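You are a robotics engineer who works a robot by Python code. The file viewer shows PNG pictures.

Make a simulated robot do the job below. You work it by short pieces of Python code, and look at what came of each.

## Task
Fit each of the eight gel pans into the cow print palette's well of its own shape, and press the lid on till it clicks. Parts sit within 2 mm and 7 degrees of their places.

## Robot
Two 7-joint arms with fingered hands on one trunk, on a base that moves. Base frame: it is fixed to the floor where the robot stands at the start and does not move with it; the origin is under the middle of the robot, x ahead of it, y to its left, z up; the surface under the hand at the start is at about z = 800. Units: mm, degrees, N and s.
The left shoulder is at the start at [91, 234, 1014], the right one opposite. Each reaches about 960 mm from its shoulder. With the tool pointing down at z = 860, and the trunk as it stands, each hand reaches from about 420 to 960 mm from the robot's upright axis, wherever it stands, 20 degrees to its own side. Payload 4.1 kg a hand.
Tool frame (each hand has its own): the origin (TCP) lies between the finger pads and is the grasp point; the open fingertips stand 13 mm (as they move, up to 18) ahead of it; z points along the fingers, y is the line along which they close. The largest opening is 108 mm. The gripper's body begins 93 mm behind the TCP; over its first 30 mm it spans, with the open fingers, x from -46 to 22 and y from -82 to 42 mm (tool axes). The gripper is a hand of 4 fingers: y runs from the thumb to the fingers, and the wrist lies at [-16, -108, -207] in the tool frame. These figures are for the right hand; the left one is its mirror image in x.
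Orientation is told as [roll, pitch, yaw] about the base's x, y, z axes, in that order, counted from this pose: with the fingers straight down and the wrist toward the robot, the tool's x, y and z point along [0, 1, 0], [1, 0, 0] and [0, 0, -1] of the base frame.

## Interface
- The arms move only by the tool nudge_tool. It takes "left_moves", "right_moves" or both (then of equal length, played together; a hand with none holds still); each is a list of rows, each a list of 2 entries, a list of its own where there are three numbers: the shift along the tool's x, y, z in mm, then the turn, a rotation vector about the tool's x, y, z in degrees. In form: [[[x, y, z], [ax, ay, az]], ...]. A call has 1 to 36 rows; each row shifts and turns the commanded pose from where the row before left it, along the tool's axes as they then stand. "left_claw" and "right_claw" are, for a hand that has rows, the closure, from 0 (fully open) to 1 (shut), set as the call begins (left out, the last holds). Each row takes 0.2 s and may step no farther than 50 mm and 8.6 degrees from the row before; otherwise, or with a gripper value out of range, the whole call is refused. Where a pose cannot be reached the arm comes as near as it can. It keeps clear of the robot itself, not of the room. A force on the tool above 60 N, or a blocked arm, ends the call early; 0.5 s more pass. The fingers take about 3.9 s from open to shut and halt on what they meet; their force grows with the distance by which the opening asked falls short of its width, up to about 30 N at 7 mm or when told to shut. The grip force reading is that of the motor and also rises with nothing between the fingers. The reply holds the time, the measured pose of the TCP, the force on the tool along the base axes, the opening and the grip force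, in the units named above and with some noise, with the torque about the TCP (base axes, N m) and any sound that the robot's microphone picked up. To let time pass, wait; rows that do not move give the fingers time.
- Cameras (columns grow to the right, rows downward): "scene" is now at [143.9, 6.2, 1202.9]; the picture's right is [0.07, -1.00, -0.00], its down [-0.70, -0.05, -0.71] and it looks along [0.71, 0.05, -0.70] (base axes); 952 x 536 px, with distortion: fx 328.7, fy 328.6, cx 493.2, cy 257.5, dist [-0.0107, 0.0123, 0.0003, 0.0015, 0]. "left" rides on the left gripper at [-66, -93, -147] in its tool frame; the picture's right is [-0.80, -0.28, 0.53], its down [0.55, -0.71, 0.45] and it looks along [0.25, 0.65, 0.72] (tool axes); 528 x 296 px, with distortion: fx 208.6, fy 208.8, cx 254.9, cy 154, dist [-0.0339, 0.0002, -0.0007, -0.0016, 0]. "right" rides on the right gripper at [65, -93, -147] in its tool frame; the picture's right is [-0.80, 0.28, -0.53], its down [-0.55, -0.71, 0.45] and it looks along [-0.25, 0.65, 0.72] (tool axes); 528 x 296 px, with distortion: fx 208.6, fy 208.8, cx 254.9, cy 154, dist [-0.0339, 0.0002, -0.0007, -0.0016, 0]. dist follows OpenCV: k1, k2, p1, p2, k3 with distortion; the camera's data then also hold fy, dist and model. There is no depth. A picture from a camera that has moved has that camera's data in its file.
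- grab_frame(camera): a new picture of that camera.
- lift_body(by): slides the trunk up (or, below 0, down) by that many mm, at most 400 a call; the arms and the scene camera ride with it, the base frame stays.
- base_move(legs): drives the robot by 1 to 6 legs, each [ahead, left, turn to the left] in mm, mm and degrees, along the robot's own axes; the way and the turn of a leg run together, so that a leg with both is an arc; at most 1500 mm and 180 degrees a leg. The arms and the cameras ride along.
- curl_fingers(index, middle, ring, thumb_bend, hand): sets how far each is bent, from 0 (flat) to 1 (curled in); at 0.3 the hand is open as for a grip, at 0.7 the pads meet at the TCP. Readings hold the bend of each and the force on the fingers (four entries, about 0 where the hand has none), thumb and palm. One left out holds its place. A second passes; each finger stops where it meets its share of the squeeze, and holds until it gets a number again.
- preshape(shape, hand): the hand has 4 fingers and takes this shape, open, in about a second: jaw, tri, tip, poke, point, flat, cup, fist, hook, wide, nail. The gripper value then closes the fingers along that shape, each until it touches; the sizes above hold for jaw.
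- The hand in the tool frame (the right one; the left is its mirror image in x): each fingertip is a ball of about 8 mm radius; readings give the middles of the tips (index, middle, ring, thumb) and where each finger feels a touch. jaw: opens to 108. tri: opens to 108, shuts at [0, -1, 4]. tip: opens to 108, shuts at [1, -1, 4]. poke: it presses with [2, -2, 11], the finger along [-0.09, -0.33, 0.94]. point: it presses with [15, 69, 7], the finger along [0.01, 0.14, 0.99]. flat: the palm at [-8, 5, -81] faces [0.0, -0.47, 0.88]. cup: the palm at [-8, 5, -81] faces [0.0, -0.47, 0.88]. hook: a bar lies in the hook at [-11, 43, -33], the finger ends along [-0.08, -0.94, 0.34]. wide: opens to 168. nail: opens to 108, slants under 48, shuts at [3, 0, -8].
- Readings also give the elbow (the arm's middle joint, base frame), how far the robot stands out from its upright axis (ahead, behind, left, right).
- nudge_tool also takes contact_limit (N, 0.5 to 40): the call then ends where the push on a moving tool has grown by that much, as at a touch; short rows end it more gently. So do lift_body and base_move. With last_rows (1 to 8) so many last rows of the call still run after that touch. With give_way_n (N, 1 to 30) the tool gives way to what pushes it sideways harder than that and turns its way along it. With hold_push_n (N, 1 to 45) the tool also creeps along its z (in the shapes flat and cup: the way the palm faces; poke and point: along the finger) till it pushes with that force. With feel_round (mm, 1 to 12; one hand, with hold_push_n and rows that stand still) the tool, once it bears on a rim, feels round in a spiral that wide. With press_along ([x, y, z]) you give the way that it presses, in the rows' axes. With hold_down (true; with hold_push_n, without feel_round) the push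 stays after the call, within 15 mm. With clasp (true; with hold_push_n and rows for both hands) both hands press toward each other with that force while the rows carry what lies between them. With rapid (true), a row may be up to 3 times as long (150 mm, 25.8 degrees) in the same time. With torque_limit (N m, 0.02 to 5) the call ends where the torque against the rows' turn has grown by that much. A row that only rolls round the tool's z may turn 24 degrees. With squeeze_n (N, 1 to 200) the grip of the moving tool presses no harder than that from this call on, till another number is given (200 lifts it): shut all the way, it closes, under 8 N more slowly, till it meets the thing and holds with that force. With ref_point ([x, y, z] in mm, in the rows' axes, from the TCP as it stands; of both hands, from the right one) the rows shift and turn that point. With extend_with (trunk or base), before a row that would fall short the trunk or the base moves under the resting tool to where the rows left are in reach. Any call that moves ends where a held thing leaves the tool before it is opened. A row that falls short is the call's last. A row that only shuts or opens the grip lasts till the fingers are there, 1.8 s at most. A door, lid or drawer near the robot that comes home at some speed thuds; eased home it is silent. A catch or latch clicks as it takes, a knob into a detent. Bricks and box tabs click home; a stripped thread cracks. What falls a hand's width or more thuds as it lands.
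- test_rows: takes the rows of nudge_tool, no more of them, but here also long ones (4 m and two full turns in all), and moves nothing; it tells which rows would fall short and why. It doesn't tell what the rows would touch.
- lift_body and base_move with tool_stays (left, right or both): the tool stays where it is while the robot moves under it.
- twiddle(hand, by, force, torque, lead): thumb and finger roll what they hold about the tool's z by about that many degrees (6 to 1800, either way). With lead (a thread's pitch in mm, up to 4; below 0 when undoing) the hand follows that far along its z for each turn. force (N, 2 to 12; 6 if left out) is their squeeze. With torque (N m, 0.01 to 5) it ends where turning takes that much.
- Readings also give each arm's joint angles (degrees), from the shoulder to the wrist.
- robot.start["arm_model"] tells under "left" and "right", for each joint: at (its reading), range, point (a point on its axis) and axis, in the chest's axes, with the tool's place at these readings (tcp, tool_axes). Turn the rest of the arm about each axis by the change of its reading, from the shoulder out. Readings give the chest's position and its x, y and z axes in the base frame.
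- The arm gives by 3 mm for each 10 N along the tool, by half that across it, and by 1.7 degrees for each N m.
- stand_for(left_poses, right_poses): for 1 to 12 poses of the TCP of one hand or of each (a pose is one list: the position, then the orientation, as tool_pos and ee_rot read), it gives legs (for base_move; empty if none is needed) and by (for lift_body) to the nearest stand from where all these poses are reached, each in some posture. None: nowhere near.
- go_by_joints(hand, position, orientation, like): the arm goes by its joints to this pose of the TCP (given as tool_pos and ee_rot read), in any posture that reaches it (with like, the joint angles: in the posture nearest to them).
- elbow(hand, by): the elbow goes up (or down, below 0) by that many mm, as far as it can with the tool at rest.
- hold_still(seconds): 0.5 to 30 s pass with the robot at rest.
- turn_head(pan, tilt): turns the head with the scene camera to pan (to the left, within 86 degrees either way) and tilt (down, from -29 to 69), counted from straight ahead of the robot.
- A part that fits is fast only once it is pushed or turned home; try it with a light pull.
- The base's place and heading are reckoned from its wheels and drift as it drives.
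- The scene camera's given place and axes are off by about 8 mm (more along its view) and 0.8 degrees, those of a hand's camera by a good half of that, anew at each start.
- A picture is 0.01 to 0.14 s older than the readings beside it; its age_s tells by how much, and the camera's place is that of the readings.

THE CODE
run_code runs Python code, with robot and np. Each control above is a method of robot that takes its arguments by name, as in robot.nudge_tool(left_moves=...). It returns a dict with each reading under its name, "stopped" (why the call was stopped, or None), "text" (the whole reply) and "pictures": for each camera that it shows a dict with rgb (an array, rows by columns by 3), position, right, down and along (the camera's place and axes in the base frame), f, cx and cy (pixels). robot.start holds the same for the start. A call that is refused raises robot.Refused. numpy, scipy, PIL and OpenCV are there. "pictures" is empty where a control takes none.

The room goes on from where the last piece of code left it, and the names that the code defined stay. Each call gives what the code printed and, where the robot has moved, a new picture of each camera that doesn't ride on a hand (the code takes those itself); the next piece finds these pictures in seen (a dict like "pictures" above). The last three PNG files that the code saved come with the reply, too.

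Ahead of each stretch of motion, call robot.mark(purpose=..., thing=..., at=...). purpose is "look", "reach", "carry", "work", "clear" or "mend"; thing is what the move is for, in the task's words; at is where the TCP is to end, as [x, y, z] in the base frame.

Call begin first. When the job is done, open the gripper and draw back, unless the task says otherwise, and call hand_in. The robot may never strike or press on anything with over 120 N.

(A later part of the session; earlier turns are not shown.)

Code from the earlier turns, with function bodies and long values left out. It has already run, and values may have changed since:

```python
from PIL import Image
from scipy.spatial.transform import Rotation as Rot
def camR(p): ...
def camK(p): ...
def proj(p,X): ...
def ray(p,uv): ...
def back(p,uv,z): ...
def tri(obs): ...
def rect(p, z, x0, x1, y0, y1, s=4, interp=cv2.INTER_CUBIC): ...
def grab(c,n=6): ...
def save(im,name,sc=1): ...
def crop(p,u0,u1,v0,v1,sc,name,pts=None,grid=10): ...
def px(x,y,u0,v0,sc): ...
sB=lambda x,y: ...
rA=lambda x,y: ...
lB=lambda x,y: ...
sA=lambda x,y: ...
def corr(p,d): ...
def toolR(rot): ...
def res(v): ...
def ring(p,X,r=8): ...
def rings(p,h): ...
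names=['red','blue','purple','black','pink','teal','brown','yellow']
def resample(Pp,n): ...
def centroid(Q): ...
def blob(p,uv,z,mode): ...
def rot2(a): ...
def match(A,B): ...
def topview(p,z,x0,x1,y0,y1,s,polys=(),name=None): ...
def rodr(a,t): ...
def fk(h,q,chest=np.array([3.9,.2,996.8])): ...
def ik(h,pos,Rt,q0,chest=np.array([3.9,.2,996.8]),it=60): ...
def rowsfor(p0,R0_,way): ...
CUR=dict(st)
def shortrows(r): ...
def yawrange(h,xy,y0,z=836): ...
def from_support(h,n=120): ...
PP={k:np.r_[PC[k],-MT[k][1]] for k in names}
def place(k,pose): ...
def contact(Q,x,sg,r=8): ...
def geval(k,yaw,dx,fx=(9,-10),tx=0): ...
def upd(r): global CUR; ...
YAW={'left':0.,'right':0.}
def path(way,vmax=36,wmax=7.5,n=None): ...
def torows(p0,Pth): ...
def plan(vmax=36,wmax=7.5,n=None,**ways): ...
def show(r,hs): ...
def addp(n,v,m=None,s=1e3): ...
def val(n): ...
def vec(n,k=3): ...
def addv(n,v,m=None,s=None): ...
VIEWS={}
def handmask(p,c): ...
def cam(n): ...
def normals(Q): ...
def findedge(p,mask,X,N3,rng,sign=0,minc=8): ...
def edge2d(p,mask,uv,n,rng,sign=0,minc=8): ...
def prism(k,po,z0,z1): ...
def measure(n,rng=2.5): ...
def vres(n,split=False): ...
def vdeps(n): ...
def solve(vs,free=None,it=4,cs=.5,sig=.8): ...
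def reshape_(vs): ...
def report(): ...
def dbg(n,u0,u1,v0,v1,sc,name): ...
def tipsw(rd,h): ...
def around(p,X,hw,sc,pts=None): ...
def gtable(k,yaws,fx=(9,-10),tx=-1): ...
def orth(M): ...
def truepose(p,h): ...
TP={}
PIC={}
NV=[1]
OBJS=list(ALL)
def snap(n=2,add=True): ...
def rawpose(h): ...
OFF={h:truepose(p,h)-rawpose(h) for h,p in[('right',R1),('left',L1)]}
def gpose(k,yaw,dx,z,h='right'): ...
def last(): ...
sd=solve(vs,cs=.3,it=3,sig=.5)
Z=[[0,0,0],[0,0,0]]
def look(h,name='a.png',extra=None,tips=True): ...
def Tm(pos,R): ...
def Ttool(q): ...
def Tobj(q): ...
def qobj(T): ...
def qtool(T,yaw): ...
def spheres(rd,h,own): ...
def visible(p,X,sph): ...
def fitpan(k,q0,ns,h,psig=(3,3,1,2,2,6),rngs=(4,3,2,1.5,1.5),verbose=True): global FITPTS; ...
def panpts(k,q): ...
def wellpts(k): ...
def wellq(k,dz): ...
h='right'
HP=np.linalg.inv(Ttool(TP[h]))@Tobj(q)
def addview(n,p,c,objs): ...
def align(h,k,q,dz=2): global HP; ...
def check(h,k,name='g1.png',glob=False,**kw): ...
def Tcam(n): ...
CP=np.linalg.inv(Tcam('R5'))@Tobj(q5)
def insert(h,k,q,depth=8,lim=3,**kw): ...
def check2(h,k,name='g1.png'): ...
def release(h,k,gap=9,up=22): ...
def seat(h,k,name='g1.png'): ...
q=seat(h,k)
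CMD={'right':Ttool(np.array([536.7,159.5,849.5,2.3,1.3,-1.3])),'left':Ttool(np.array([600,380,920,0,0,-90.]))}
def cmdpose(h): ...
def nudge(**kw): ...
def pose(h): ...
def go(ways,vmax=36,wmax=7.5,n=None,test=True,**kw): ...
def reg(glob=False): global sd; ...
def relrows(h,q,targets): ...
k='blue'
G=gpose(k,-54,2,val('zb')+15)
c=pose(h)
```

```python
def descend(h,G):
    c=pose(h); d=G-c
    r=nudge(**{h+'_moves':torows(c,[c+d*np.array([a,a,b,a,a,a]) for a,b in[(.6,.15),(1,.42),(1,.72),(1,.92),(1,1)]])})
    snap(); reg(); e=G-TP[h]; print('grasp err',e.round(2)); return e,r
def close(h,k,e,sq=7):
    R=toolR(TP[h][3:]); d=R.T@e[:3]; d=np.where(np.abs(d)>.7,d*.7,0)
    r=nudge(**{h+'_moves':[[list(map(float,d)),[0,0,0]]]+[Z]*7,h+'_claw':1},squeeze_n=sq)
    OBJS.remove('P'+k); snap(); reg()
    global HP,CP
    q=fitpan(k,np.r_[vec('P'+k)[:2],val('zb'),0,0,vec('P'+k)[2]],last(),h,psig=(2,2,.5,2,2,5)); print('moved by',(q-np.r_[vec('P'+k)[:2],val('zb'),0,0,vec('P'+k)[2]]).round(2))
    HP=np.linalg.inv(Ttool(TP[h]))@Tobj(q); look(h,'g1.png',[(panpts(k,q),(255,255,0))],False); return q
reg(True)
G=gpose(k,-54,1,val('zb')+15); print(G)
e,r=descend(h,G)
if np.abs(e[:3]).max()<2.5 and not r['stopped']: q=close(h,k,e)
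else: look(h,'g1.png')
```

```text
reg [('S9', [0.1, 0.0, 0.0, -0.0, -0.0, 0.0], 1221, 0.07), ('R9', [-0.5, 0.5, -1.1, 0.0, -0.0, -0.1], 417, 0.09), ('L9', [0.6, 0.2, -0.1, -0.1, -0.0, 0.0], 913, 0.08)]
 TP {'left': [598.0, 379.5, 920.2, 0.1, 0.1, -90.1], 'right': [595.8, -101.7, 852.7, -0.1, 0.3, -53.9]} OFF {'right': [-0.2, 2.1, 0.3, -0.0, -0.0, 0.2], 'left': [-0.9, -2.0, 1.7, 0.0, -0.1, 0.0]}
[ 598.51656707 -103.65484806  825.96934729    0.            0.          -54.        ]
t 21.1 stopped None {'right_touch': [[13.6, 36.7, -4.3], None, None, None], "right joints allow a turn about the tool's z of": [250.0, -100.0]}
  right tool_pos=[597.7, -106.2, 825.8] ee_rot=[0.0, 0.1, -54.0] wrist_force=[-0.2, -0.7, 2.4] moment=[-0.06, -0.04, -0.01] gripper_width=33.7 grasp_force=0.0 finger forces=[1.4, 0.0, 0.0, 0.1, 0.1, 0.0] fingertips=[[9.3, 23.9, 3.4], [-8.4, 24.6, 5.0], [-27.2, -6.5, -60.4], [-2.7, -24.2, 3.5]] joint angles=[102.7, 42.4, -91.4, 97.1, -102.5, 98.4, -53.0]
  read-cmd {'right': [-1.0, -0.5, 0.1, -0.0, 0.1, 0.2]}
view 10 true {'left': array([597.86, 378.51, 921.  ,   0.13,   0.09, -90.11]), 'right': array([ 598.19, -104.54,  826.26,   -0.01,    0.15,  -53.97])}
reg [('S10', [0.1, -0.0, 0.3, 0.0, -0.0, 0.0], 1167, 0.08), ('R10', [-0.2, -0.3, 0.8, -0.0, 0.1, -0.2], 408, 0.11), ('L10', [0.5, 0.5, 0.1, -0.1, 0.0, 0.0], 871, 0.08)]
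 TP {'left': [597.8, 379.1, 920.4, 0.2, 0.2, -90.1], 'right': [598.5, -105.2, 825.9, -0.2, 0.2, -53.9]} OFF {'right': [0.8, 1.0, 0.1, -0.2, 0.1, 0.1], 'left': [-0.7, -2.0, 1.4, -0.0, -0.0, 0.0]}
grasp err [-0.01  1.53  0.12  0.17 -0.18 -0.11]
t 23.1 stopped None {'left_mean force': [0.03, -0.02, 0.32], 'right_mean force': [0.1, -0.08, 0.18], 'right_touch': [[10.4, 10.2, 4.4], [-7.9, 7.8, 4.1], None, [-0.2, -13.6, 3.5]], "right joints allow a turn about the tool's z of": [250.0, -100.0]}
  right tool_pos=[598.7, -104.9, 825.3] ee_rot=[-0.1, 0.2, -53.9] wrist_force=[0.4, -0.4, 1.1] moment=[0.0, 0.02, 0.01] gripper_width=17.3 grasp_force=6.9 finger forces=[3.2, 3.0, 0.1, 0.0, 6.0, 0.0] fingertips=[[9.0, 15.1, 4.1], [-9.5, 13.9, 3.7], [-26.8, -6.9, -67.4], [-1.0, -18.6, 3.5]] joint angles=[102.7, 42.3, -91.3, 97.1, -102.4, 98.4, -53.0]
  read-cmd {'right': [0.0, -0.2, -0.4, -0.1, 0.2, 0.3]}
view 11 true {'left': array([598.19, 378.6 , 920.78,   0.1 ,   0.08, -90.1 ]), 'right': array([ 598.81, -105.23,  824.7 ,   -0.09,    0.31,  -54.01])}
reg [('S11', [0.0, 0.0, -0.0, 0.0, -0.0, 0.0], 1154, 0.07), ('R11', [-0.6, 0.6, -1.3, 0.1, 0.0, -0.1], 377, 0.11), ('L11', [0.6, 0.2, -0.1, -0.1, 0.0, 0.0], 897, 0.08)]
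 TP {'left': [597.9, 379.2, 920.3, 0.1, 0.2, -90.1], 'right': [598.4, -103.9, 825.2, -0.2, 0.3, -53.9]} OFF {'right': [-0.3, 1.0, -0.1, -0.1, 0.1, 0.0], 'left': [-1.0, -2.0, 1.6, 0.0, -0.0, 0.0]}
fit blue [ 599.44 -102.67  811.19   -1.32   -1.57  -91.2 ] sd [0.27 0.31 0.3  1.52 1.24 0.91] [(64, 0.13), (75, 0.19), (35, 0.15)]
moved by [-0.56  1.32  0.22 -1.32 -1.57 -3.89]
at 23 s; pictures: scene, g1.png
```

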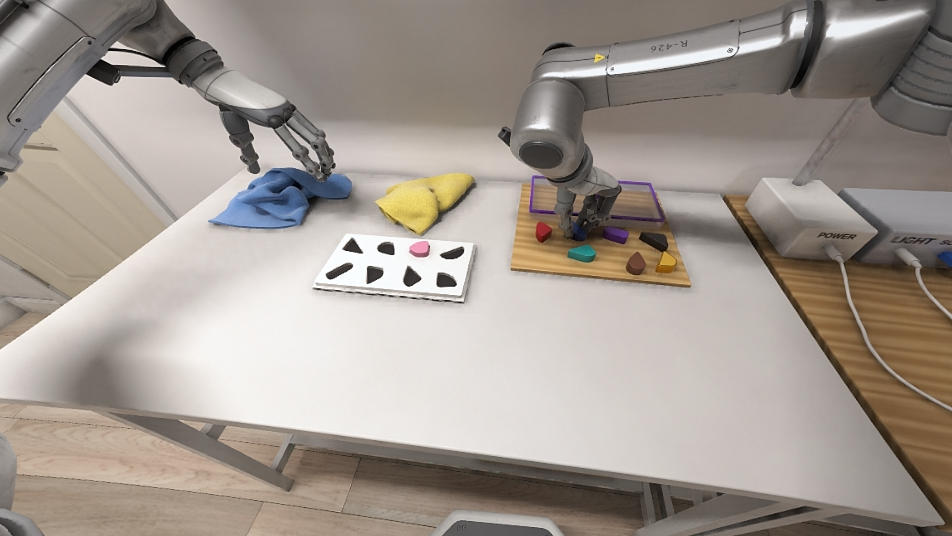

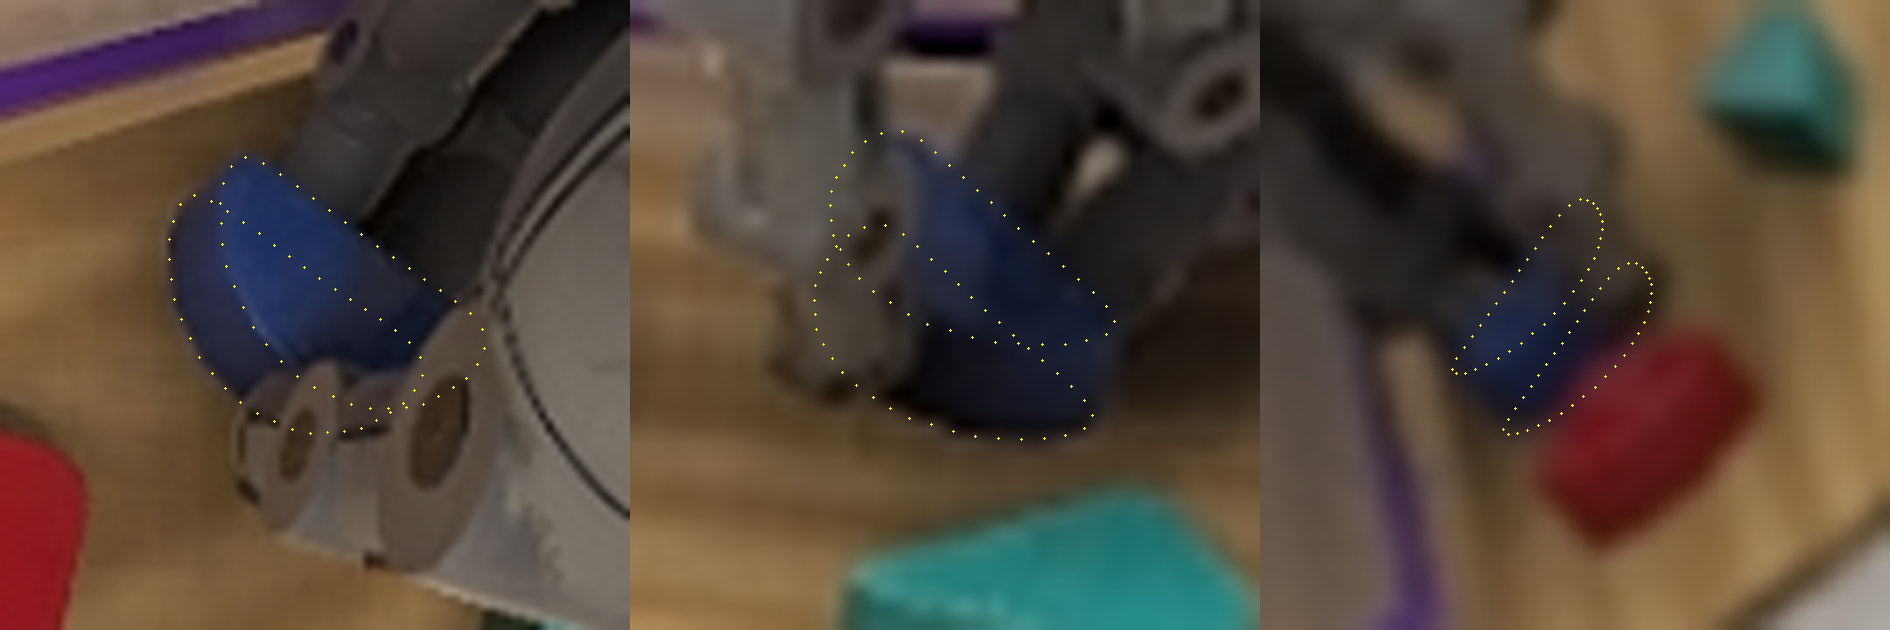

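```python
OBJS.remove('lid')
for n in ['S10','R10','L10','S11','R11','L11']: VIEWS[n]['objs'].remove('lid'); measure(n,1.8)
def hoverpose(k,yaw,dz=9): return qtool(Tobj(wellq(k,dz))@np.linalg.inv(HP),yaw)
def carry(h,k,yaw,mid=None,**kw):
    global CP
    H=hoverpose(k,yaw); c=pose(h); d=H-c; print('hover',H.round(1))
    up=np.array([0,0,1,0,0,0.])
    way=[c+22*up,c+d*.15+45*up]+(mid or [])+[H-d*.1+32*up,H+12*up,H]
    pl=plan(vmax=34,**{h:way}); t=robot.test_rows(**pl)['text']
    if 'fall short' in t: print(t); raise RuntimeError('short')
    robot.mark(purpose='carry',thing=k+' gel pan',at=list(H[:3]-[0,0,12]))
    nudge(**pl,**kw)
    OBJS.remove('W'+k); OBJS.append('I'+k)
    q=check(h,k,glob=True); CP=np.linalg.inv(Tcam(h[0].upper()+str(NV[0])))@Tobj(q); print('pred',(qobj(Ttool(TP[h])@HP)-wellq(k,0)).round(2)); return q
def align(h,k,q,dz=2):
    t=wellq(k,dz); d=t-q; d[3:5]*=.6
    nudge(**{h+'_moves':relrows(h,q,[q+d*[.7,.7,.25,.7,.7,.7],q+d*[1,1,.65,1,1,1],q+d])})
def insert(h,k,q,depth=8,lim=3,**kw):
    t=wellq(k,0); d=t-q; z0=q[2]-t[2]; zs=np.arange(z0-1,-depth-.1,-1.3); T=[]
    for i,z in enumerate(zs):
        a=min(1,(i+1)/1.5)*.8; x=q+d*a*np.array([1,1,0,0,0,1]); x[2]=t[2]+z; T.append(x)
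    T0=Ttool(TP[h]); HP_=np.linalg.inv(T0)@Tobj(q); Ts=[Tobj(t)@np.linalg.inv(HP_) for t in T]
    return nudge(**{h+'_moves':rowsfor(T0[:3,3],T0[:3,:3],[(T[:3,3],T[:3,:3]) for T in Ts])},contact_limit=lim,**kw)
def release(h,k,gap=8,up=22):
    w=CUR[h+'_gripper_width']; c=pose(h)
    robot.mark(purpose='clear',thing=k+' gel pan',at=list(c[:3]+[0,0,up]))
    nudge(**{h+'_moves':torows(c,[c+[0,0,z,0,0,0] for z in(.3,.6,.9,1.5,up*.3,up*.7,up)]),h+'_claw':1-(w+2+gap)/108})
q=carry(h,k,33)
```

```text
hover [535.2 102.6 839.1  -0.7   2.3  35.9]
t 26.8 stopped None {'right_touch': [[10.3, 8.7, 4.0], [-8.4, 7.6, 3.8], None, [0.0, -12.6, 3.0]], "right joints allow a turn about the tool's z of": [360.0, -30.0]}
  right tool_pos=[535.1, 103.8, 837.2] ee_rot=[-0.5, 2.2, 36.0] wrist_force=[0.4, 0.1, -0.1] moment=[0.03, 0.0, 0.01] gripper_width=17.4 grasp_force=7.4 finger forces=[3.0, 2.9, 0.0, 0.1, 6.0, 0.0] fingertips=[[9.0, 15.1, 4.1], [-9.9, 13.3, 4.1], [-27.0, -4.7, -70.7], [-1.0, -18.6, 3.5]] joint angles=[100.9, 35.1, -81.3, 101.3, -105.8, 62.0, -121.5]
  read-cmd {'right': [-0.4, 2.1, -1.8, 0.2, -0.0, 0.1]}
view 12 true {'left': array([598.  , 378.51, 920.87,   0.11,   0.09, -90.11]), 'right': array([535.52, 104.48, 835.02,  -0.54,   2.36,  36.06])}
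reg [('S12', [-0.1, -0.0, 0.1, 0.0, -0.0, 0.0], 931, 0.08), ('R12', [1.3, -1.1, -1.2, -0.2, 0.2, -0.0], 486, 0.1), ('L12', [0.2, 0.6, 0.2, -0.0, 0.0, 0.0], 524, 0.08)]
 TP {'left': [598.2, 379.0, 920.2, 0.1, 0.2, -90.1], 'right': [536.3, 103.7, 837.3, -0.8, 2.4, 35.9]} OFF {'right': [1.2, -0.1, 0.1, -0.3, 0.2, -0.1], 'left': [-0.5, -2.1, 1.4, -0.1, -0.0, -0.0]}
fit blue [534.63 103.57 823.26  -1.74   0.11  -2.53] sd [0.22 0.22 0.22 1.04 1.51 0.76] [(54, 0.09), (73, 0.18), (65, 0.15)]
pan - well [ 1.08  0.39  7.01 -1.74  0.11 -1.19]
pred [ 1.19  1.09  7.08 -0.19  0.   -0.08]
at 27 s; pictures: scene, g1.png
```

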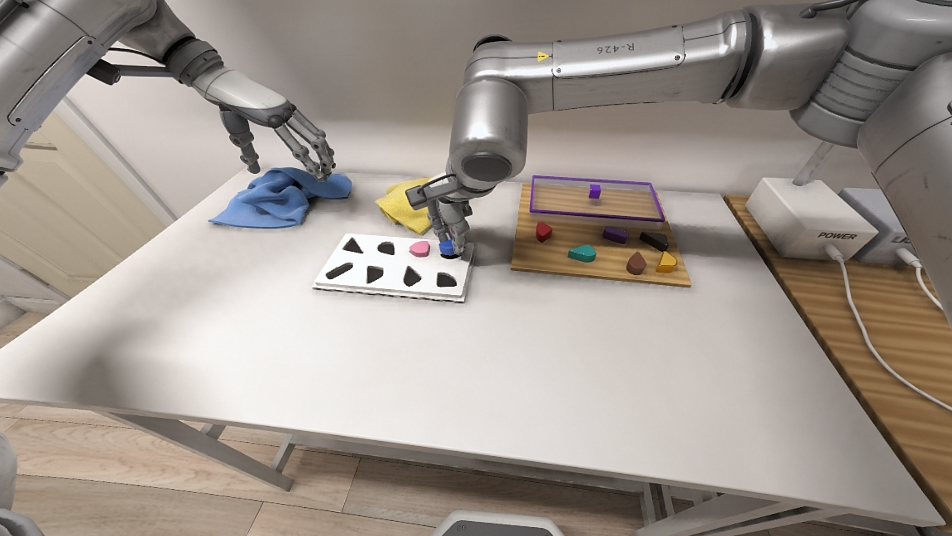

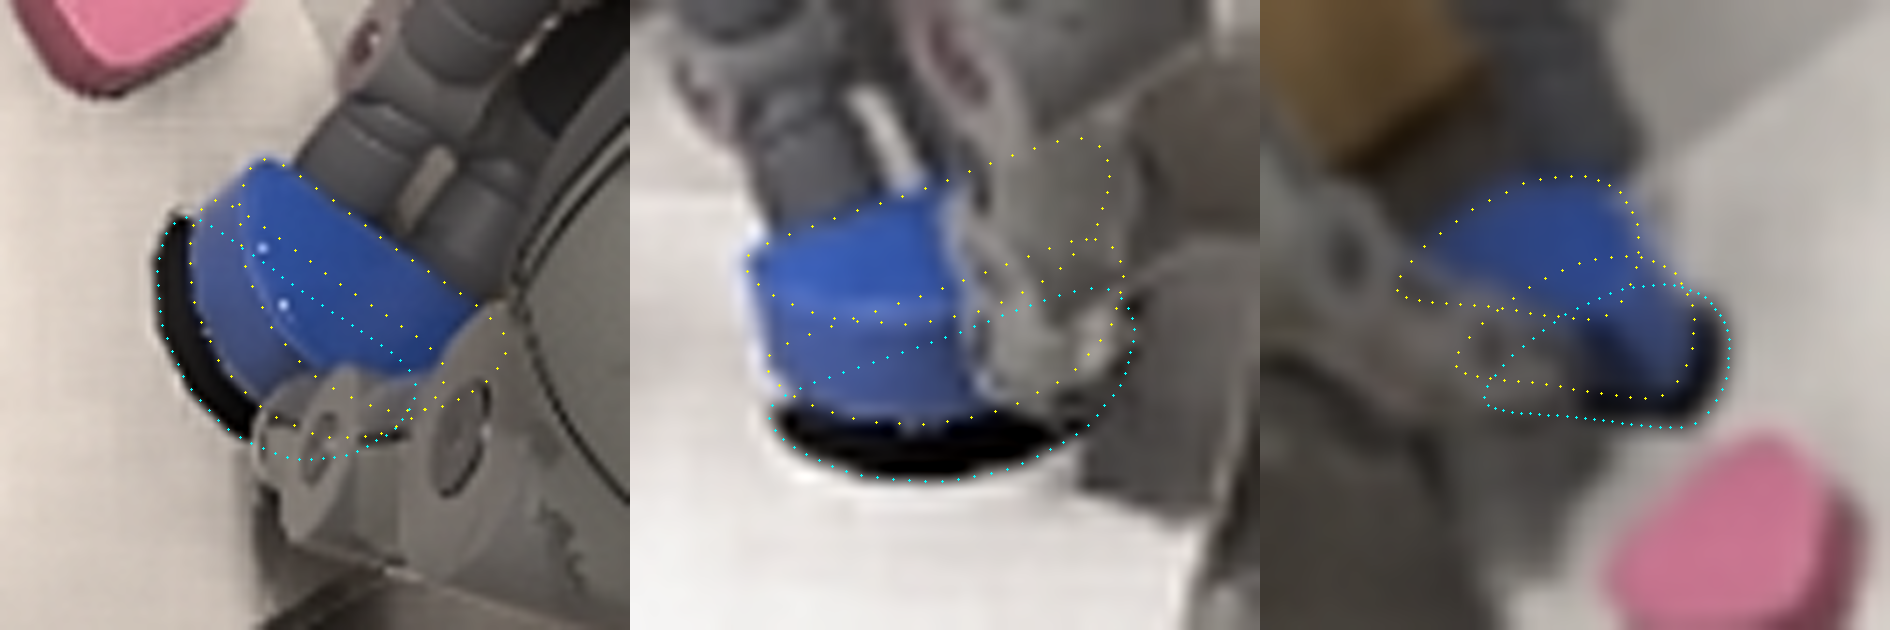

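```python
def finish(h,k,q,dz=2.5):
    align(h,k,q,dz); q=check2(h,k); e=q-wellq(k,0)
    if np.hypot(e[0],e[1])<1.6 and abs(e[5])<2 and e[2]>-.5:
        insert(h,k,q); q=check2(h,k)
    return q
q=finish(h,k,q)
```

```text
t 27.9 stopped None {'right_touch': [[9.0, 9.5, 4.6], [-8.7, 8.6, 5.4], None, [0.3, -12.0, 2.6]], "right joints allow a turn about the tool's z of": [360.0, -30.0]}
  right tool_pos=[533.7, 102.5, 830.7] ee_rot=[0.4, 1.8, 37.2] wrist_force=[0.4, 0.3, -0.5] moment=[0.03, -0.03, 0.02] gripper_width=16.0 grasp_force=6.8 finger forces=[3.1, 2.7, 0.1, 0.1, 6.1, 0.1] fingertips=[[9.0, 15.1, 4.1], [-8.7, 13.3, 5.2], [-27.0, -4.7, -70.7], [-1.0, -18.6, 3.5]] joint angles=[99.6, 35.6, -81.2, 102.0, -106.5, 60.2, -122.2]
  read-cmd {'right': [-0.3, -0.7, -2.0, 0.1, 0.3, -0.0]}
view 13 true {'left': array([598.17, 378.58, 920.68,   0.09,   0.08, -90.1 ]), 'right': array([535.23, 104.19, 831.  ,   0.42,   1.79,  37.25])}
reg [('S13', [-0.1, 0.0, -0.1, 0.0, 0.0, -0.0], 916, 0.08), ('R13', [-0.5, 0.4, -0.1, -0.1, -0.1, -0.0], 471, 0.09), ('L13', [0.4, 0.3, 0.1, -0.0, 0.0, 0.0], 524, 0.08)]
 TP {'left': [598.0, 379.0, 920.2, 0.1, 0.1, -90.1], 'right': [534.5, 104.0, 830.5, 0.4, 1.9, 37.3]} OFF {'right': [0.8, 1.5, -0.2, 0.0, 0.1, 0.1], 'left': [-0.9, -2.2, 1.5, 0.0, -0.1, 0.0]}
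pan - well [-0.84  0.96  0.27 -0.44  0.4   0.15]
t 29.4 stopped stopped in row 5 (right hand): the force on the tool changed by as much as was asked; the commanded pose now lies on the row's line, as far along as the tool got {'right_touch': [[8.7, 9.1, 3.7], [-9.3, 8.0, 3.5], None, [0.2, -13.1, 2.7]], "right joints allow a turn about the tool's z of": [360.0, -30.0], 'stopped in row 5 (right hand)': "the force on the tool changed by as much as was asked; the commanded pose now lies on the row's line, as far along as the tool got"}
  right tool_pos=[533.5, 102.5, 828.6] ee_rot=[0.4, 1.8, 37.2] wrist_force=[-0.1, 0.0, 0.2] moment=[0.02, 0.02, 0.0] gripper_width=17.5 grasp_force=6.6 finger forces=[3.2, 2.8, 0.2, 0.1, 6.4, 0.1] fingertips=[[9.0, 15.1, 4.1], [-8.8, 14.9, 4.2], [-27.0, -4.7, -70.7], [-1.0, -18.6, 3.5]] joint angles=[99.4, 35.6, -81.2, 101.9, -106.7, 60.1, -122.2]
  read-cmd {'right': [-1.2, 0.0, 0.0, 0.1, 0.3, 0.1]}
view 14 true {'left': array([598.17, 378.61, 920.67,   0.09,   0.08, -90.09]), 'right': array([535.82, 103.41, 828.7 ,   0.47,   1.75,  37.38])}
reg [('S14', [-0.0, -0.0, -0.0, 0.0, 0.0, -0.0], 908, 0.08), ('R14', [-0.7, -0.3, -0.5, -0.1, -0.0, 0.1], 471, 0.1), ('L14', [0.5, 0.4, 0.1, -0.0, 0.0, 0.0], 524, 0.07)]
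 TP {'left': [598.0, 379.1, 920.1, 0.1, 0.1, -90.1], 'right': [534.9, 103.7, 828.7, 0.5, 1.8, 37.3]} OFF {'right': [1.4, 1.2, 0.1, 0.1, 0.0, 0.1], 'left': [-0.8, -2.1, 1.4, -0.0, -0.1, 0.0]}
pan - well [-0.41  0.68 -1.53 -0.36  0.4   0.18]
at 29 s; pictures: scene, g1.png
```

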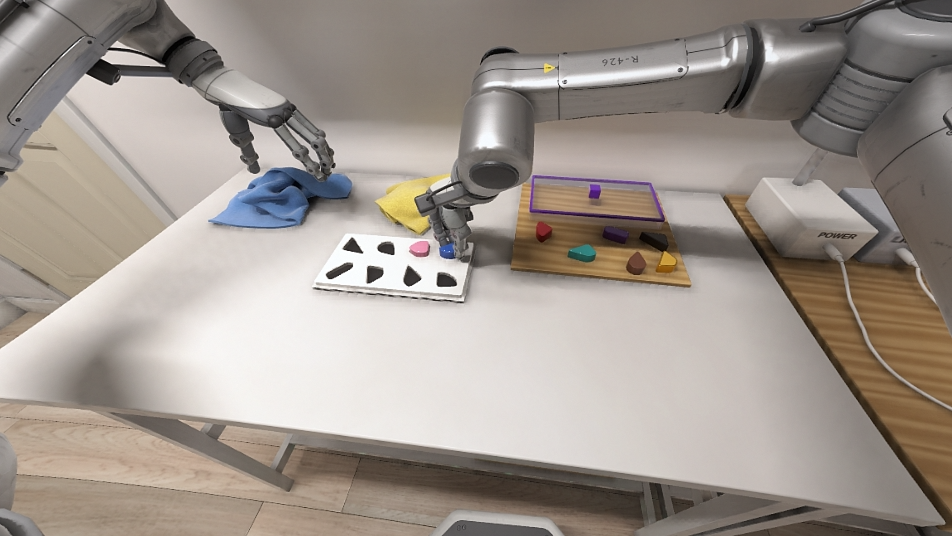

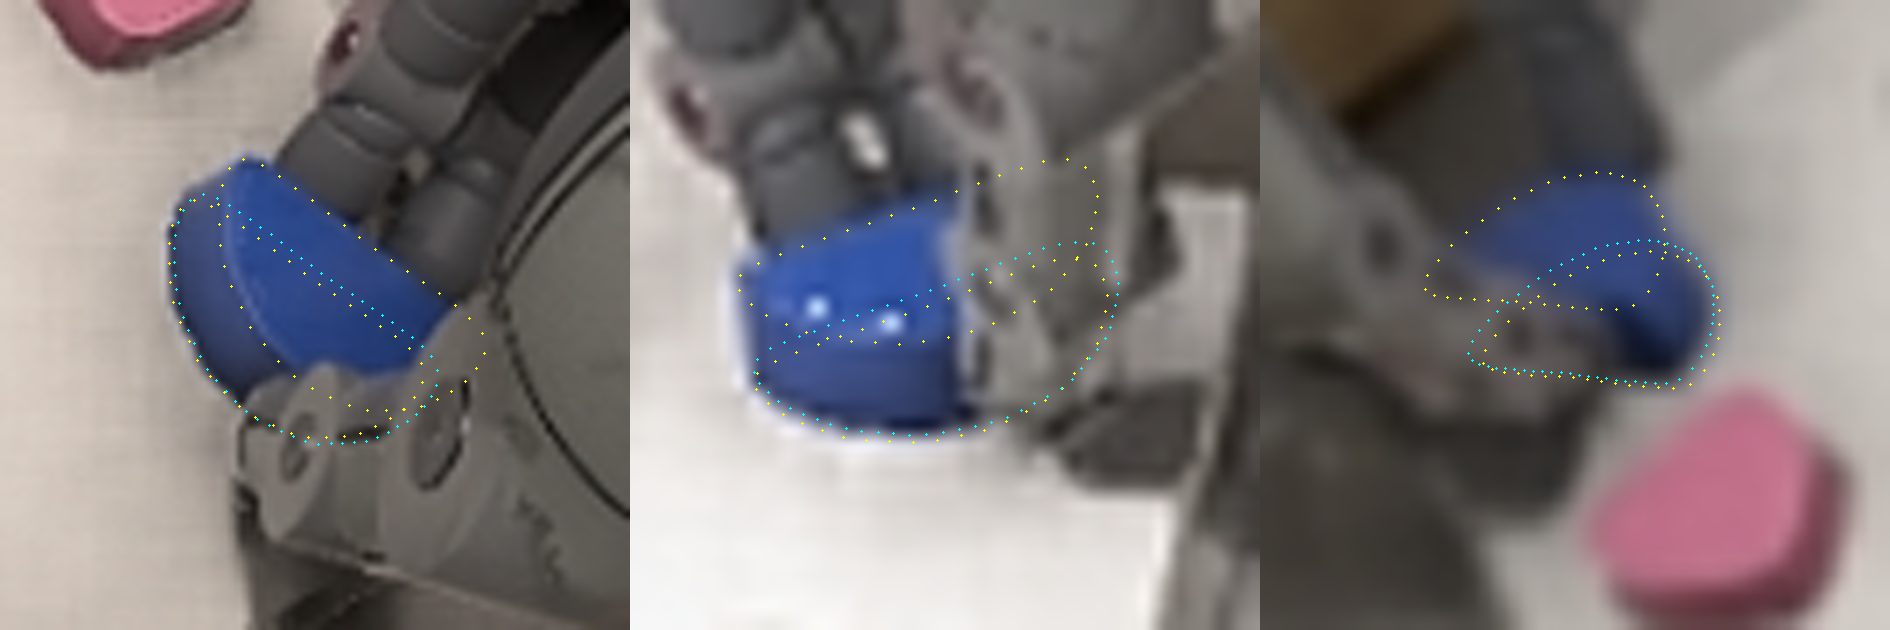

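```python
release(h,k); q=seat(h,k)
for kk in names: PP[kk]=vec('P'+kk)
for kk,ys in[('teal',range(-30,10,5)),('red',range(-105,-50,5)),('purple',list(range(-35,-10,5))+list(range(-120,-100,5))),('black',range(-60,-30,5)),('brown',list(range(-135,-60,5))+[-25,-20,-15,-10]),('yellow',list(range(-130,-105,5))+[-50,-45,-40,-35])]: gtable(kk,ys,(-9,10),1)
```

```text
t 32.1 stopped None {"right joints allow a turn about the tool's z of": [360.0, -30.0]}
  right tool_pos=[535.2, 101.9, 851.0] ee_rot=[0.4, 1.8, 37.2] wrist_force=[0.3, 0.5, 0.3] moment=[-0.02, 0.01, -0.01] gripper_width=27.2 grasp_force=0.0 finger forces=[0.0, 0.1, 0.0, 0.0, 0.1, 0.0] fingertips=[[8.8, 21.2, 4.4], [-9.1, 20.5, 4.4], [-27.2, -8.6, -60.3], [-1.0, -21.0, 3.0]] joint angles=[100.9, 36.6, -80.0, 101.6, -104.1, 61.1, -123.8]
  read-cmd {'right': [0.5, -0.6, 0.4, 0.1, 0.3, 0.1]}
view 15 true {'left': array([598.18, 378.6 , 920.68,   0.09,   0.08, -90.1 ]), 'right': array([536.79, 101.2 , 851.73,   0.48,   1.85,  37.3 ])}
reg [('S15', [-0.0, 0.1, -0.1, 0.0, -0.0, -0.0], 960, 0.08), ('R15', [-2.4, -0.5, 0.1, -0.0, -0.0, 0.0], 492, 0.09), ('L15', [0.4, 0.1, 0.0, -0.1, 0.0, 0.0], 552, 0.08)]
 TP {'left': [598.0, 378.9, 920.3, 0.1, 0.1, -90.1], 'right': [535.2, 102.7, 850.5, 0.5, 1.9, 37.3]} OFF {'right': [-0.0, 0.8, -0.5, 0.1, 0.1, 0.1], 'left': [-0.9, -2.3, 1.6, 0.0, -0.1, 0.0]}
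fit blue [533.78 103.25 809.91  -1.07   0.35  -1.38] sd [0.46 0.36 0.25 1.57 2.57 1.11] [(33, 0.04), (47, 0.11), (37, 0.1)]
seated - well [ 0.24  0.07 -6.34 -1.07  0.35 -0.05]
teal -30 16 dx 2.0 [34, -39, 10] [21.1, 20.7, -18.8]
teal -25 10 dx 4.0 [38, -33, 6] [19.9, 21.4, -18.4]
teal -20 8 dx 4.0 [40, -38, 1] [20.2, 20.6, -18.6]
teal -15 5 dx 4.0 [38, -39, -2] [20.5, 19.6, -18.9]
teal -10 8 dx 5.0 [39, -36, 0] [20.0, 19.5, -19.2]
teal -5 6 dx 5.0 [34, -30, -1] [20.1, 18.9, -19.6]
teal 0 8 dx 5.0 [30, -25, -4] [20.1, 18.5, -20.0]
teal 5 11 dx 4.0 [25, -20, -5] [20.4, 17.8, -20.4]
red -105 12 dx -1.0 [25, -35, 2] [19.5, 20.4, -20.7]
red -100 11 dx -1.0 [28, -39, 1] [19.7, 20.0, -20.4]
red -95 11 dx -1.0 [33, -38, 3] [20.1, 19.6, -20.2]
red -90 7 dx 1.0 [39, -33, 3] [19.0, 20.6, -19.8]
red -85 6 dx 0.0 [37, -39, -1] [20.4, 19.4, -19.8]
red -80 7 dx 1.0 [38, -35, -4] [20.1, 19.6, -19.9]
red -75 12 dx 2.0 [39, -32, -5] [19.8, 19.9, -20.2]
red -70 11 dx 2.0 [38, -28, -4] [20.3, 19.6, -20.4]
red -65 13 dx 2.0 [35, -23, -7] [20.7, 19.4, -20.7]
red -60 14 dx 2.0 [29, -17, -9] [20.8, 19.5, -21.0]
red -55 19 dx 3.0 [29, -14, -13] [20.2, 19.9, -21.7]
purple -35 19 dx 5.0 [2, -12, 11] [19.9, 16.4, -16.7]
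purple -30 11 dx 7.0 [9, -7, 7] [18.5, 16.9, -16.6]
purple -25 5 dx 7.0 [9, -2, 3] [17.4, 17.0, -17.0]
purple -20 5 dx 5.0 [3, 3, -1] [16.4, 17.4, -17.4]
purple -15 9 dx -6.0 [5, -11, -8] [16.9, 18.1, -16.3]
purple -120 14 dx 0.0 [29, -22, -7] [26.3, 26.6, -28.9]
purple -115 9 dx 0.0 [23, -25, -3] [26.7, 26.4, -29.0]
purple -110 10 dx 1.0 [23, -27, 2] [26.5, 26.6, -29.0]
purple -105 15 dx 2.0 [24, -27, 7] [26.1, 26.7, -28.7]
black -60 20 dx 8.0 [35, -13, 13] [15.2, 23.4, -15.4]
black -55 14 dx 5.0 [43, -28, 8] [17.5, 21.8, -16.2]
black -50 7 dx 3.0 [38, -36, 4] [19.6, 19.8, -16.5]
black -45 6 dx 3.0 [38, -37, -1] [20.0, 19.1, -16.7]
black -40 8 dx 1.0 [26, -34, -5] [21.5, 17.2, -16.7]
black -35 13 dx 1.0 [23, -28, -10] [21.4, 17.1, -16.9]
brown -135 10 dx 4.0 [27, -21, 5] [20.4, 20.9, -19.5]
brown -130 8 dx 4.0 [25, -24, 1] [20.2, 20.6, -19.7]
brown -125 7 dx 4.0 [26, -28, 0] [19.9, 20.2, -19.9]
brown -120 4 dx 4.0 [27, -27, -1] [19.6, 19.7, -20.2]
brown -115 5 dx 4.0 [28, -24, -2] [19.4, 19.4, -20.5]
brown -110 8 dx 5.0 [28, -19, 0] [18.6, 19.6, -20.9]
brown -105 7 dx 4.0 [24, -21, -1] [18.8, 19.1, -21.2]
brown -100 7 dx 4.0 [24, -21, 0] [18.4, 18.9, -21.5]
brown -95 7 dx 4.0 [27, -17, 1] [18.0, 18.9, -21.7]
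brown -90 11 dx 2.0 [22, -11, -2] [18.8, 18.6, -21.9]
brown -85 14 dx 2.0 [20, -6, -5] [18.5, 19.0, -22.1]
brown -80 14 dx 1.0 [16, -2, -8] [18.5, 19.5, -22.3]
brown -75 17 dx 2.0 [18, 3, -7] [17.8, 20.3, -22.8]
brown -70 20 dx 3.0 [24, 8, 0] [17.0, 21.0, -23.2]
brown -65 24 dx 1.0 [24, 12, -5] [17.6, 22.4, -23.3]
brown -25 9 dx -1.0 [52, -46, -7] [22.4, 26.5, -24.5]
brown -20 9 dx 1.0 [57, -45, -4] [21.4, 27.0, -24.9]
brown -15 10 dx 1.0 [58, -54, 0] [24.0, 25.0, -24.9]
brown -10 11 dx 1.0 [47, -56, 5] [26.2, 22.6, -24.8]
yellow -130 15 dx 1.0 [27, -21, 9] [20.2, 19.9, -18.8]
yellow -125 10 dx 1.0 [23, -21, 6] [20.2, 20.0, -18.5]
yellow -120 7 dx 1.0 [20, -18, 3] [20.1, 20.2, -18.4]
yellow -115 7 dx 1.0 [21, -18, 0] [19.9, 20.3, -18.4]
yellow -110 10 dx 0.0 [22, -26, -6] [20.2, 20.1, -18.4]
yellow -50 16 dx 0.0 [18, 3, -3] [20.4, 23.3, -28.5]
yellow -45 11 dx -2.0 [16, -2, -4] [20.9, 24.3, -28.4]
yellow -40 10 dx -3.0 [17, -14, 0] [21.2, 24.9, -28.1]
yellow -35 12 dx -5.0 [21, -34, -1] [22.1, 24.3, -27.7]
at 32 s; pictures: scene, g1.png
```

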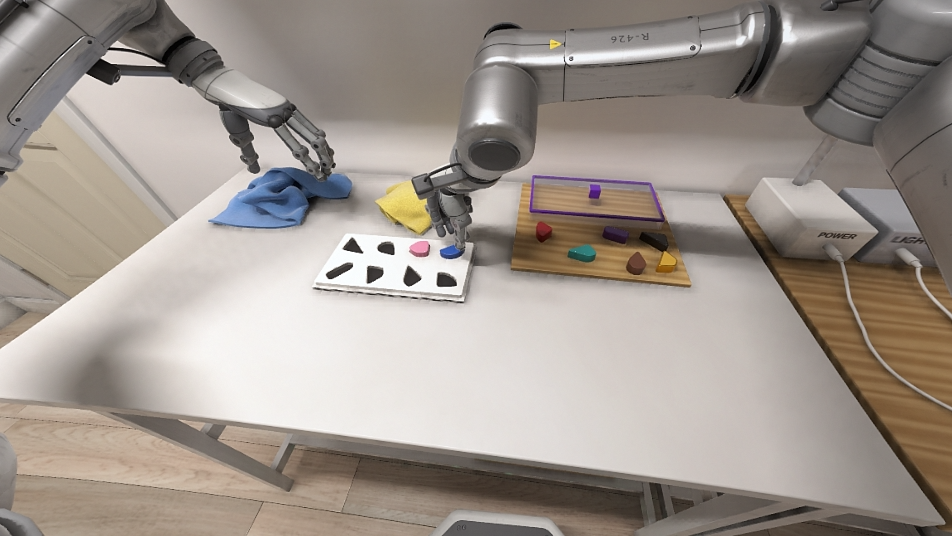

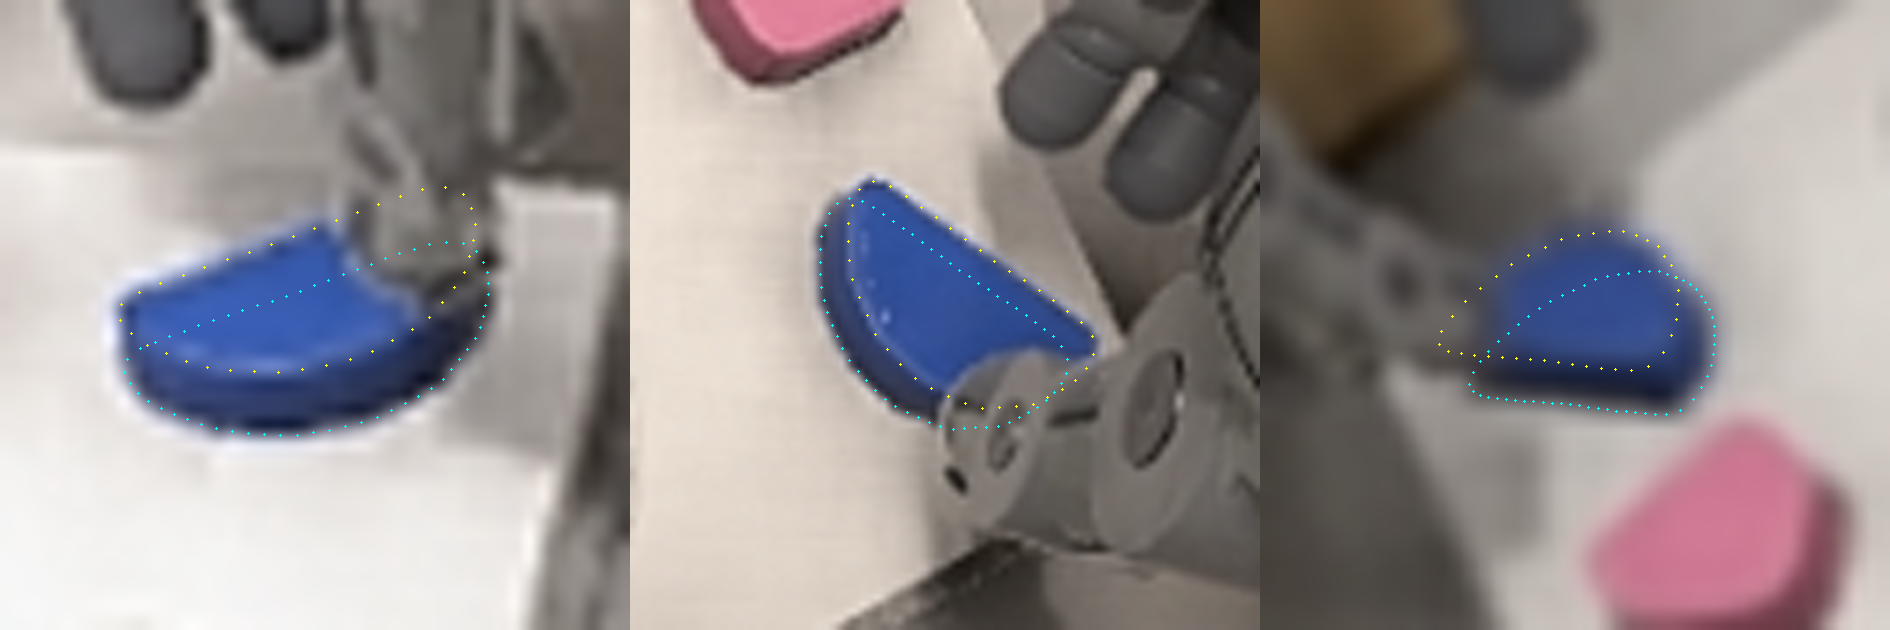

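```python
GR={'teal':(-13,4),'red':(-84,.5),'black':(-46,2.5),'yellow':(-117,1),'brown':(-108,4),'purple':(-113,.5)}
def room(k,yaw,dx,where,gap,others):
    PP[k]=vec('P'+k); cs=geval(k,yaw,dx,(-9,10),1)[1]; po=vec(where+k); y=yaw+po[2]-PP[k][2]; R=toolR([0,0,y])[:2,:2]; out={}
    for c,sg in zip(cs,(1,1,-1)):
        x=po[:2]+R@(c[0]+[-dx,sg*(gap+2)])
        for j in others:
            if j!=k: out[j]=min(out.get(j,99),round(np.linalg.norm(place(j,vec(where+j))-x,axis=1).min()-8.5,1))
    return {j:v for j,v in out.items() if v<12}
for kk,(y,dx) in GR.items(): print(kk,'pick',room(kk,y,dx,'P',5,list(GR)),'place',room(kk,y,dx,'W',4,names))
h='left'; k='teal'; G=gpose(k,*GR[k],val('zb')+15.3,h); c=pose(h); cr=pose('right')
ways={'left':[c+[-15,-100,12,0,0,10],G+[0,45,62,0,0,-5],G+[0,0,38,0,0,0],G+[0,0,26,0,0,0]],'right':[cr+[-8,-40,45,0,0,-3],cr+[-45,-280,100,0,0,-20],[450,-410,965,0,0,0]]}
pl=plan(**ways); print(len(pl['left_moves']),robot.test_rows(**pl)['text'])
for kk,(y,dx) in GR.items():
    g=gpose(kk,y,dx,val('zb')+15.3,h); hp_=np.linalg.inv(Ttool(g))@Tobj(np.r_[vec('P'+kk)[:2],val('zb'),0,0,vec('P'+kk)[2]])
    dy=(vec('W'+kk)[2]-vec('P'+kk)[2]+270)%360-270; w=qtool(Tobj(wellq(kk,0))@np.linalg.inv(hp_),y+dy); up=np.array([0,0,1,0,0,0.])
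    Pl=list(np.linspace(c,g+50*up,6)[1:])+[g]+list(np.linspace(g+40*up,w+40*up,12))+[w]
    Pr=[np.array([450,-410,965,0,0,0.])]*len(Pl)
    print(kk,g.round(),w.round(),robot.test_rows(left_moves=torows(c,Pl),right_moves=torows(cr,Pr))['text'].split('\n')[0])
```

```text
teal pick {} place {'red': 5.4}
red pick {} place {}
black pick {} place {}
yellow pick {'brown': 8.2} place {}
brown pick {'yellow': -3.3} place {'black': 2.9}
purple pick {'black': 1.2} place {'black': 7.2}
18 every row is in reach
left fingertips at the last pose, as now bent (base frame): [[599.0, -134.0, 845.0], [604.0, -116.0, 845.0], [608.0, -98.0, 849.0], [483.0, -91.0, 846.0]]
right fingertips at the last pose, as now bent (base frame): [[469.0, -401.0, 961.0], [469.0, -419.0, 961.0], [440.0, -438.0, 1025.0], [426.0, -411.0, 962.0]]
teal [ 544. -115.  826.    0.    0.  -13.] [473. 160. 832.   0.   0. -81.] every row is in reach
red [594. -47. 826.   0.   0. -84.] [ 474.  107.  832.    0.    0. -215.] every row is in reach
black [ 583. -242.  826.    0.    0.  -46.] [ 540.  282.  832.    0.    0. -230.] every row is in reach
yellow [ 529. -240.  826.    0.    0. -117.] [480. 220. 832.   0.   0. -71.] every row is in reach
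brown [ 521. -190.  826.    0.    0. -108.] [ 542.  222.  832.    0.    0. -225.] every row is in reach
purple [ 595. -171.  826.    0.    0. -113.] [ 484.  278.  832.    0.    0. -223.] every row is in reach
at 32 s; pictures: scene
```

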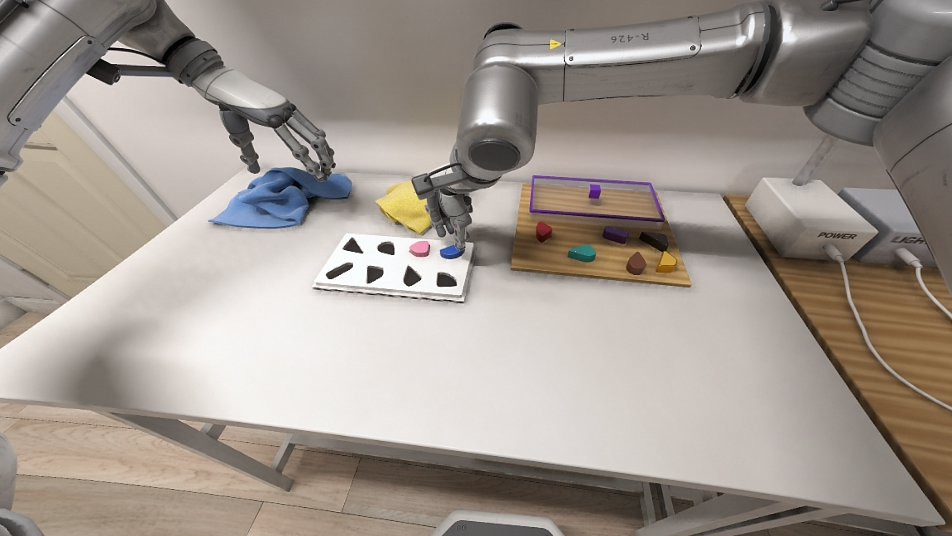

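```python
robot.mark(purpose='reach',thing='teal gel pan',at=list(G[:3]))
upd(robot.preshape(shape='tri',hand='left'))
go(ways,left_claw=1-36/108)
snap(); reg(True); report(); look(h,'g1.png')
save(PIC['right']['rgb'],'b.png',2); save(PIC['left']['rgb'],'c.png',2)
```

```text
t 37.9 stopped None {"left joints allow a turn about the tool's z of": [250.0, -90.0], "right joints allow a turn about the tool's z of": [330.0, -10.0]}
  left tool_pos=[540.7, -109.5, 847.7] ee_rot=[0.1, 0.0, -13.3] wrist_force=[0.3, -1.0, 0.8] moment=[-0.01, -0.02, 0.05] gripper_width=36.3 grasp_force=0.0 finger forces=[0.0, 0.1, 0.0, 0.0, 0.0, 0.0] fingertips=[[-10.3, 26.2, 4.8], [10.3, 24.8, 4.1], [26.5, -8.0, -59.5], [2.3, -25.6, 2.5]] joint angles=[82.6, 24.9, -68.0, 120.7, 50.4, -99.1, 92.4]
  right tool_pos=[449.1, -410.2, 965.3] ee_rot=[-0.1, 0.1, -0.1] wrist_force=[-0.5, -0.1, 0.2] moment=[-0.02, 0.0, 0.01] gripper_width=27.2 grasp_force=0.1 finger forces=[0.0, 0.0, 0.0, 0.0, 0.0, 0.0] fingertips=[[8.8, 21.2, 4.4], [-9.1, 20.5, 4.4], [-27.2, -8.6, -60.3], [-1.0, -21.0, 3.0]] joint angles=[96.4, 117.0, -78.9, 121.5, -82.9, 65.1, -151.3]
  read-cmd {'left': [-3.7, 3.2, -2.6, 0.0, -0.0, -0.3], 'right': [-0.0, 0.4, -0.1, -0.1, 0.2, -0.0]}
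view 16 true {'left': array([ 541.41, -109.91,  846.28,    0.07,    0.  ,  -13.42]), 'right': array([ 448.39, -409.55,  965.46,   -0.11,    0.16,   -0.17])}
reg [('S16', [-0.1, -0.0, 0.0, -0.0, -0.0, -0.0], 750, 0.08), ('R16', [-0.5, -0.5, -1.1, 0.1, -0.0, -0.0], 383, 0.08), ('L16', [-1.1, -0.7, -1.4, -0.0, -0.2, -0.0], 369, 0.1)]
 TP {'left': [541.5, -109.3, 848.5, 0.2, -0.1, -13.3], 'right': [448.0, -408.5, 966.2, -0.1, 0.1, -0.1]} OFF {'right': [-1.1, 1.7, 0.9, -0.0, 0.0, -0.0], 'left': [0.8, 0.2, 0.8, 0.1, -0.1, -0.0]}
scene [ 1.31  1.92  5.39 -0.44 -0.18  0.31] [0.71, 1.43, 1.47, 0.03, 0.06, 0.05] 0.02
right [ 4.69 -0.02  0.13 -0.41 -0.67  0.11] [1.05, 0.94, 1.48, 0.05, 0.05, 0.06] 0.06
left [ 0.57 -1.23  2.36  0.07 -0.15  0.24] [1.14, 1.0, 1.49, 0.05, 0.05, 0.06] -0.12
{'zb': (810.99, 1.96), 'zd': (816.19, 1.96), 'hp': (14.97, 0.07), 'far': (-0.78, 0.05), 'clr': (0.62, 0.02), 'hl': (21.9, 0.15), 'hl2': (17.32, 0.15), 'lidx': (61.72, 0.13), 'lidy': (119.53, 0.16), 'lidxi': (57.36, 0.13), 'lidyi': (115.59, 0.16), 'deckx': (57.98, 0.07), 'decky': (115.59, 0.12)}
board [ 630.36 -139.57   -3.79]
lid [ 692.16 -144.84   -3.14]
deck [508.37 190.67  -2.53]
red [595.  -46.  131.1] [474.3 106.4   0. ]
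blue [ 600.4 -104.1  -87.3] [533.8 103.3  -1.3]
purple [ 595.5 -172.2  109.4] [483.  278.4   0.1]
black [ 584.2 -238.9 -176.4] [539.  278.9  -0.6]
pink [542.6 -31.2  40.7] [535.7 159.4   1.5]
teal [ 544.1 -110.9   68.8] [477.3 161.1   0.7]
brown [ 525.3 -191.4  116.6] [539.1 219.3  -0.6]
yellow [ 530.6 -239.6  -46.1] [480.3 221.5  -0.1]
at 38 s; pictures: scene, g1.png, b.png, c.png
```

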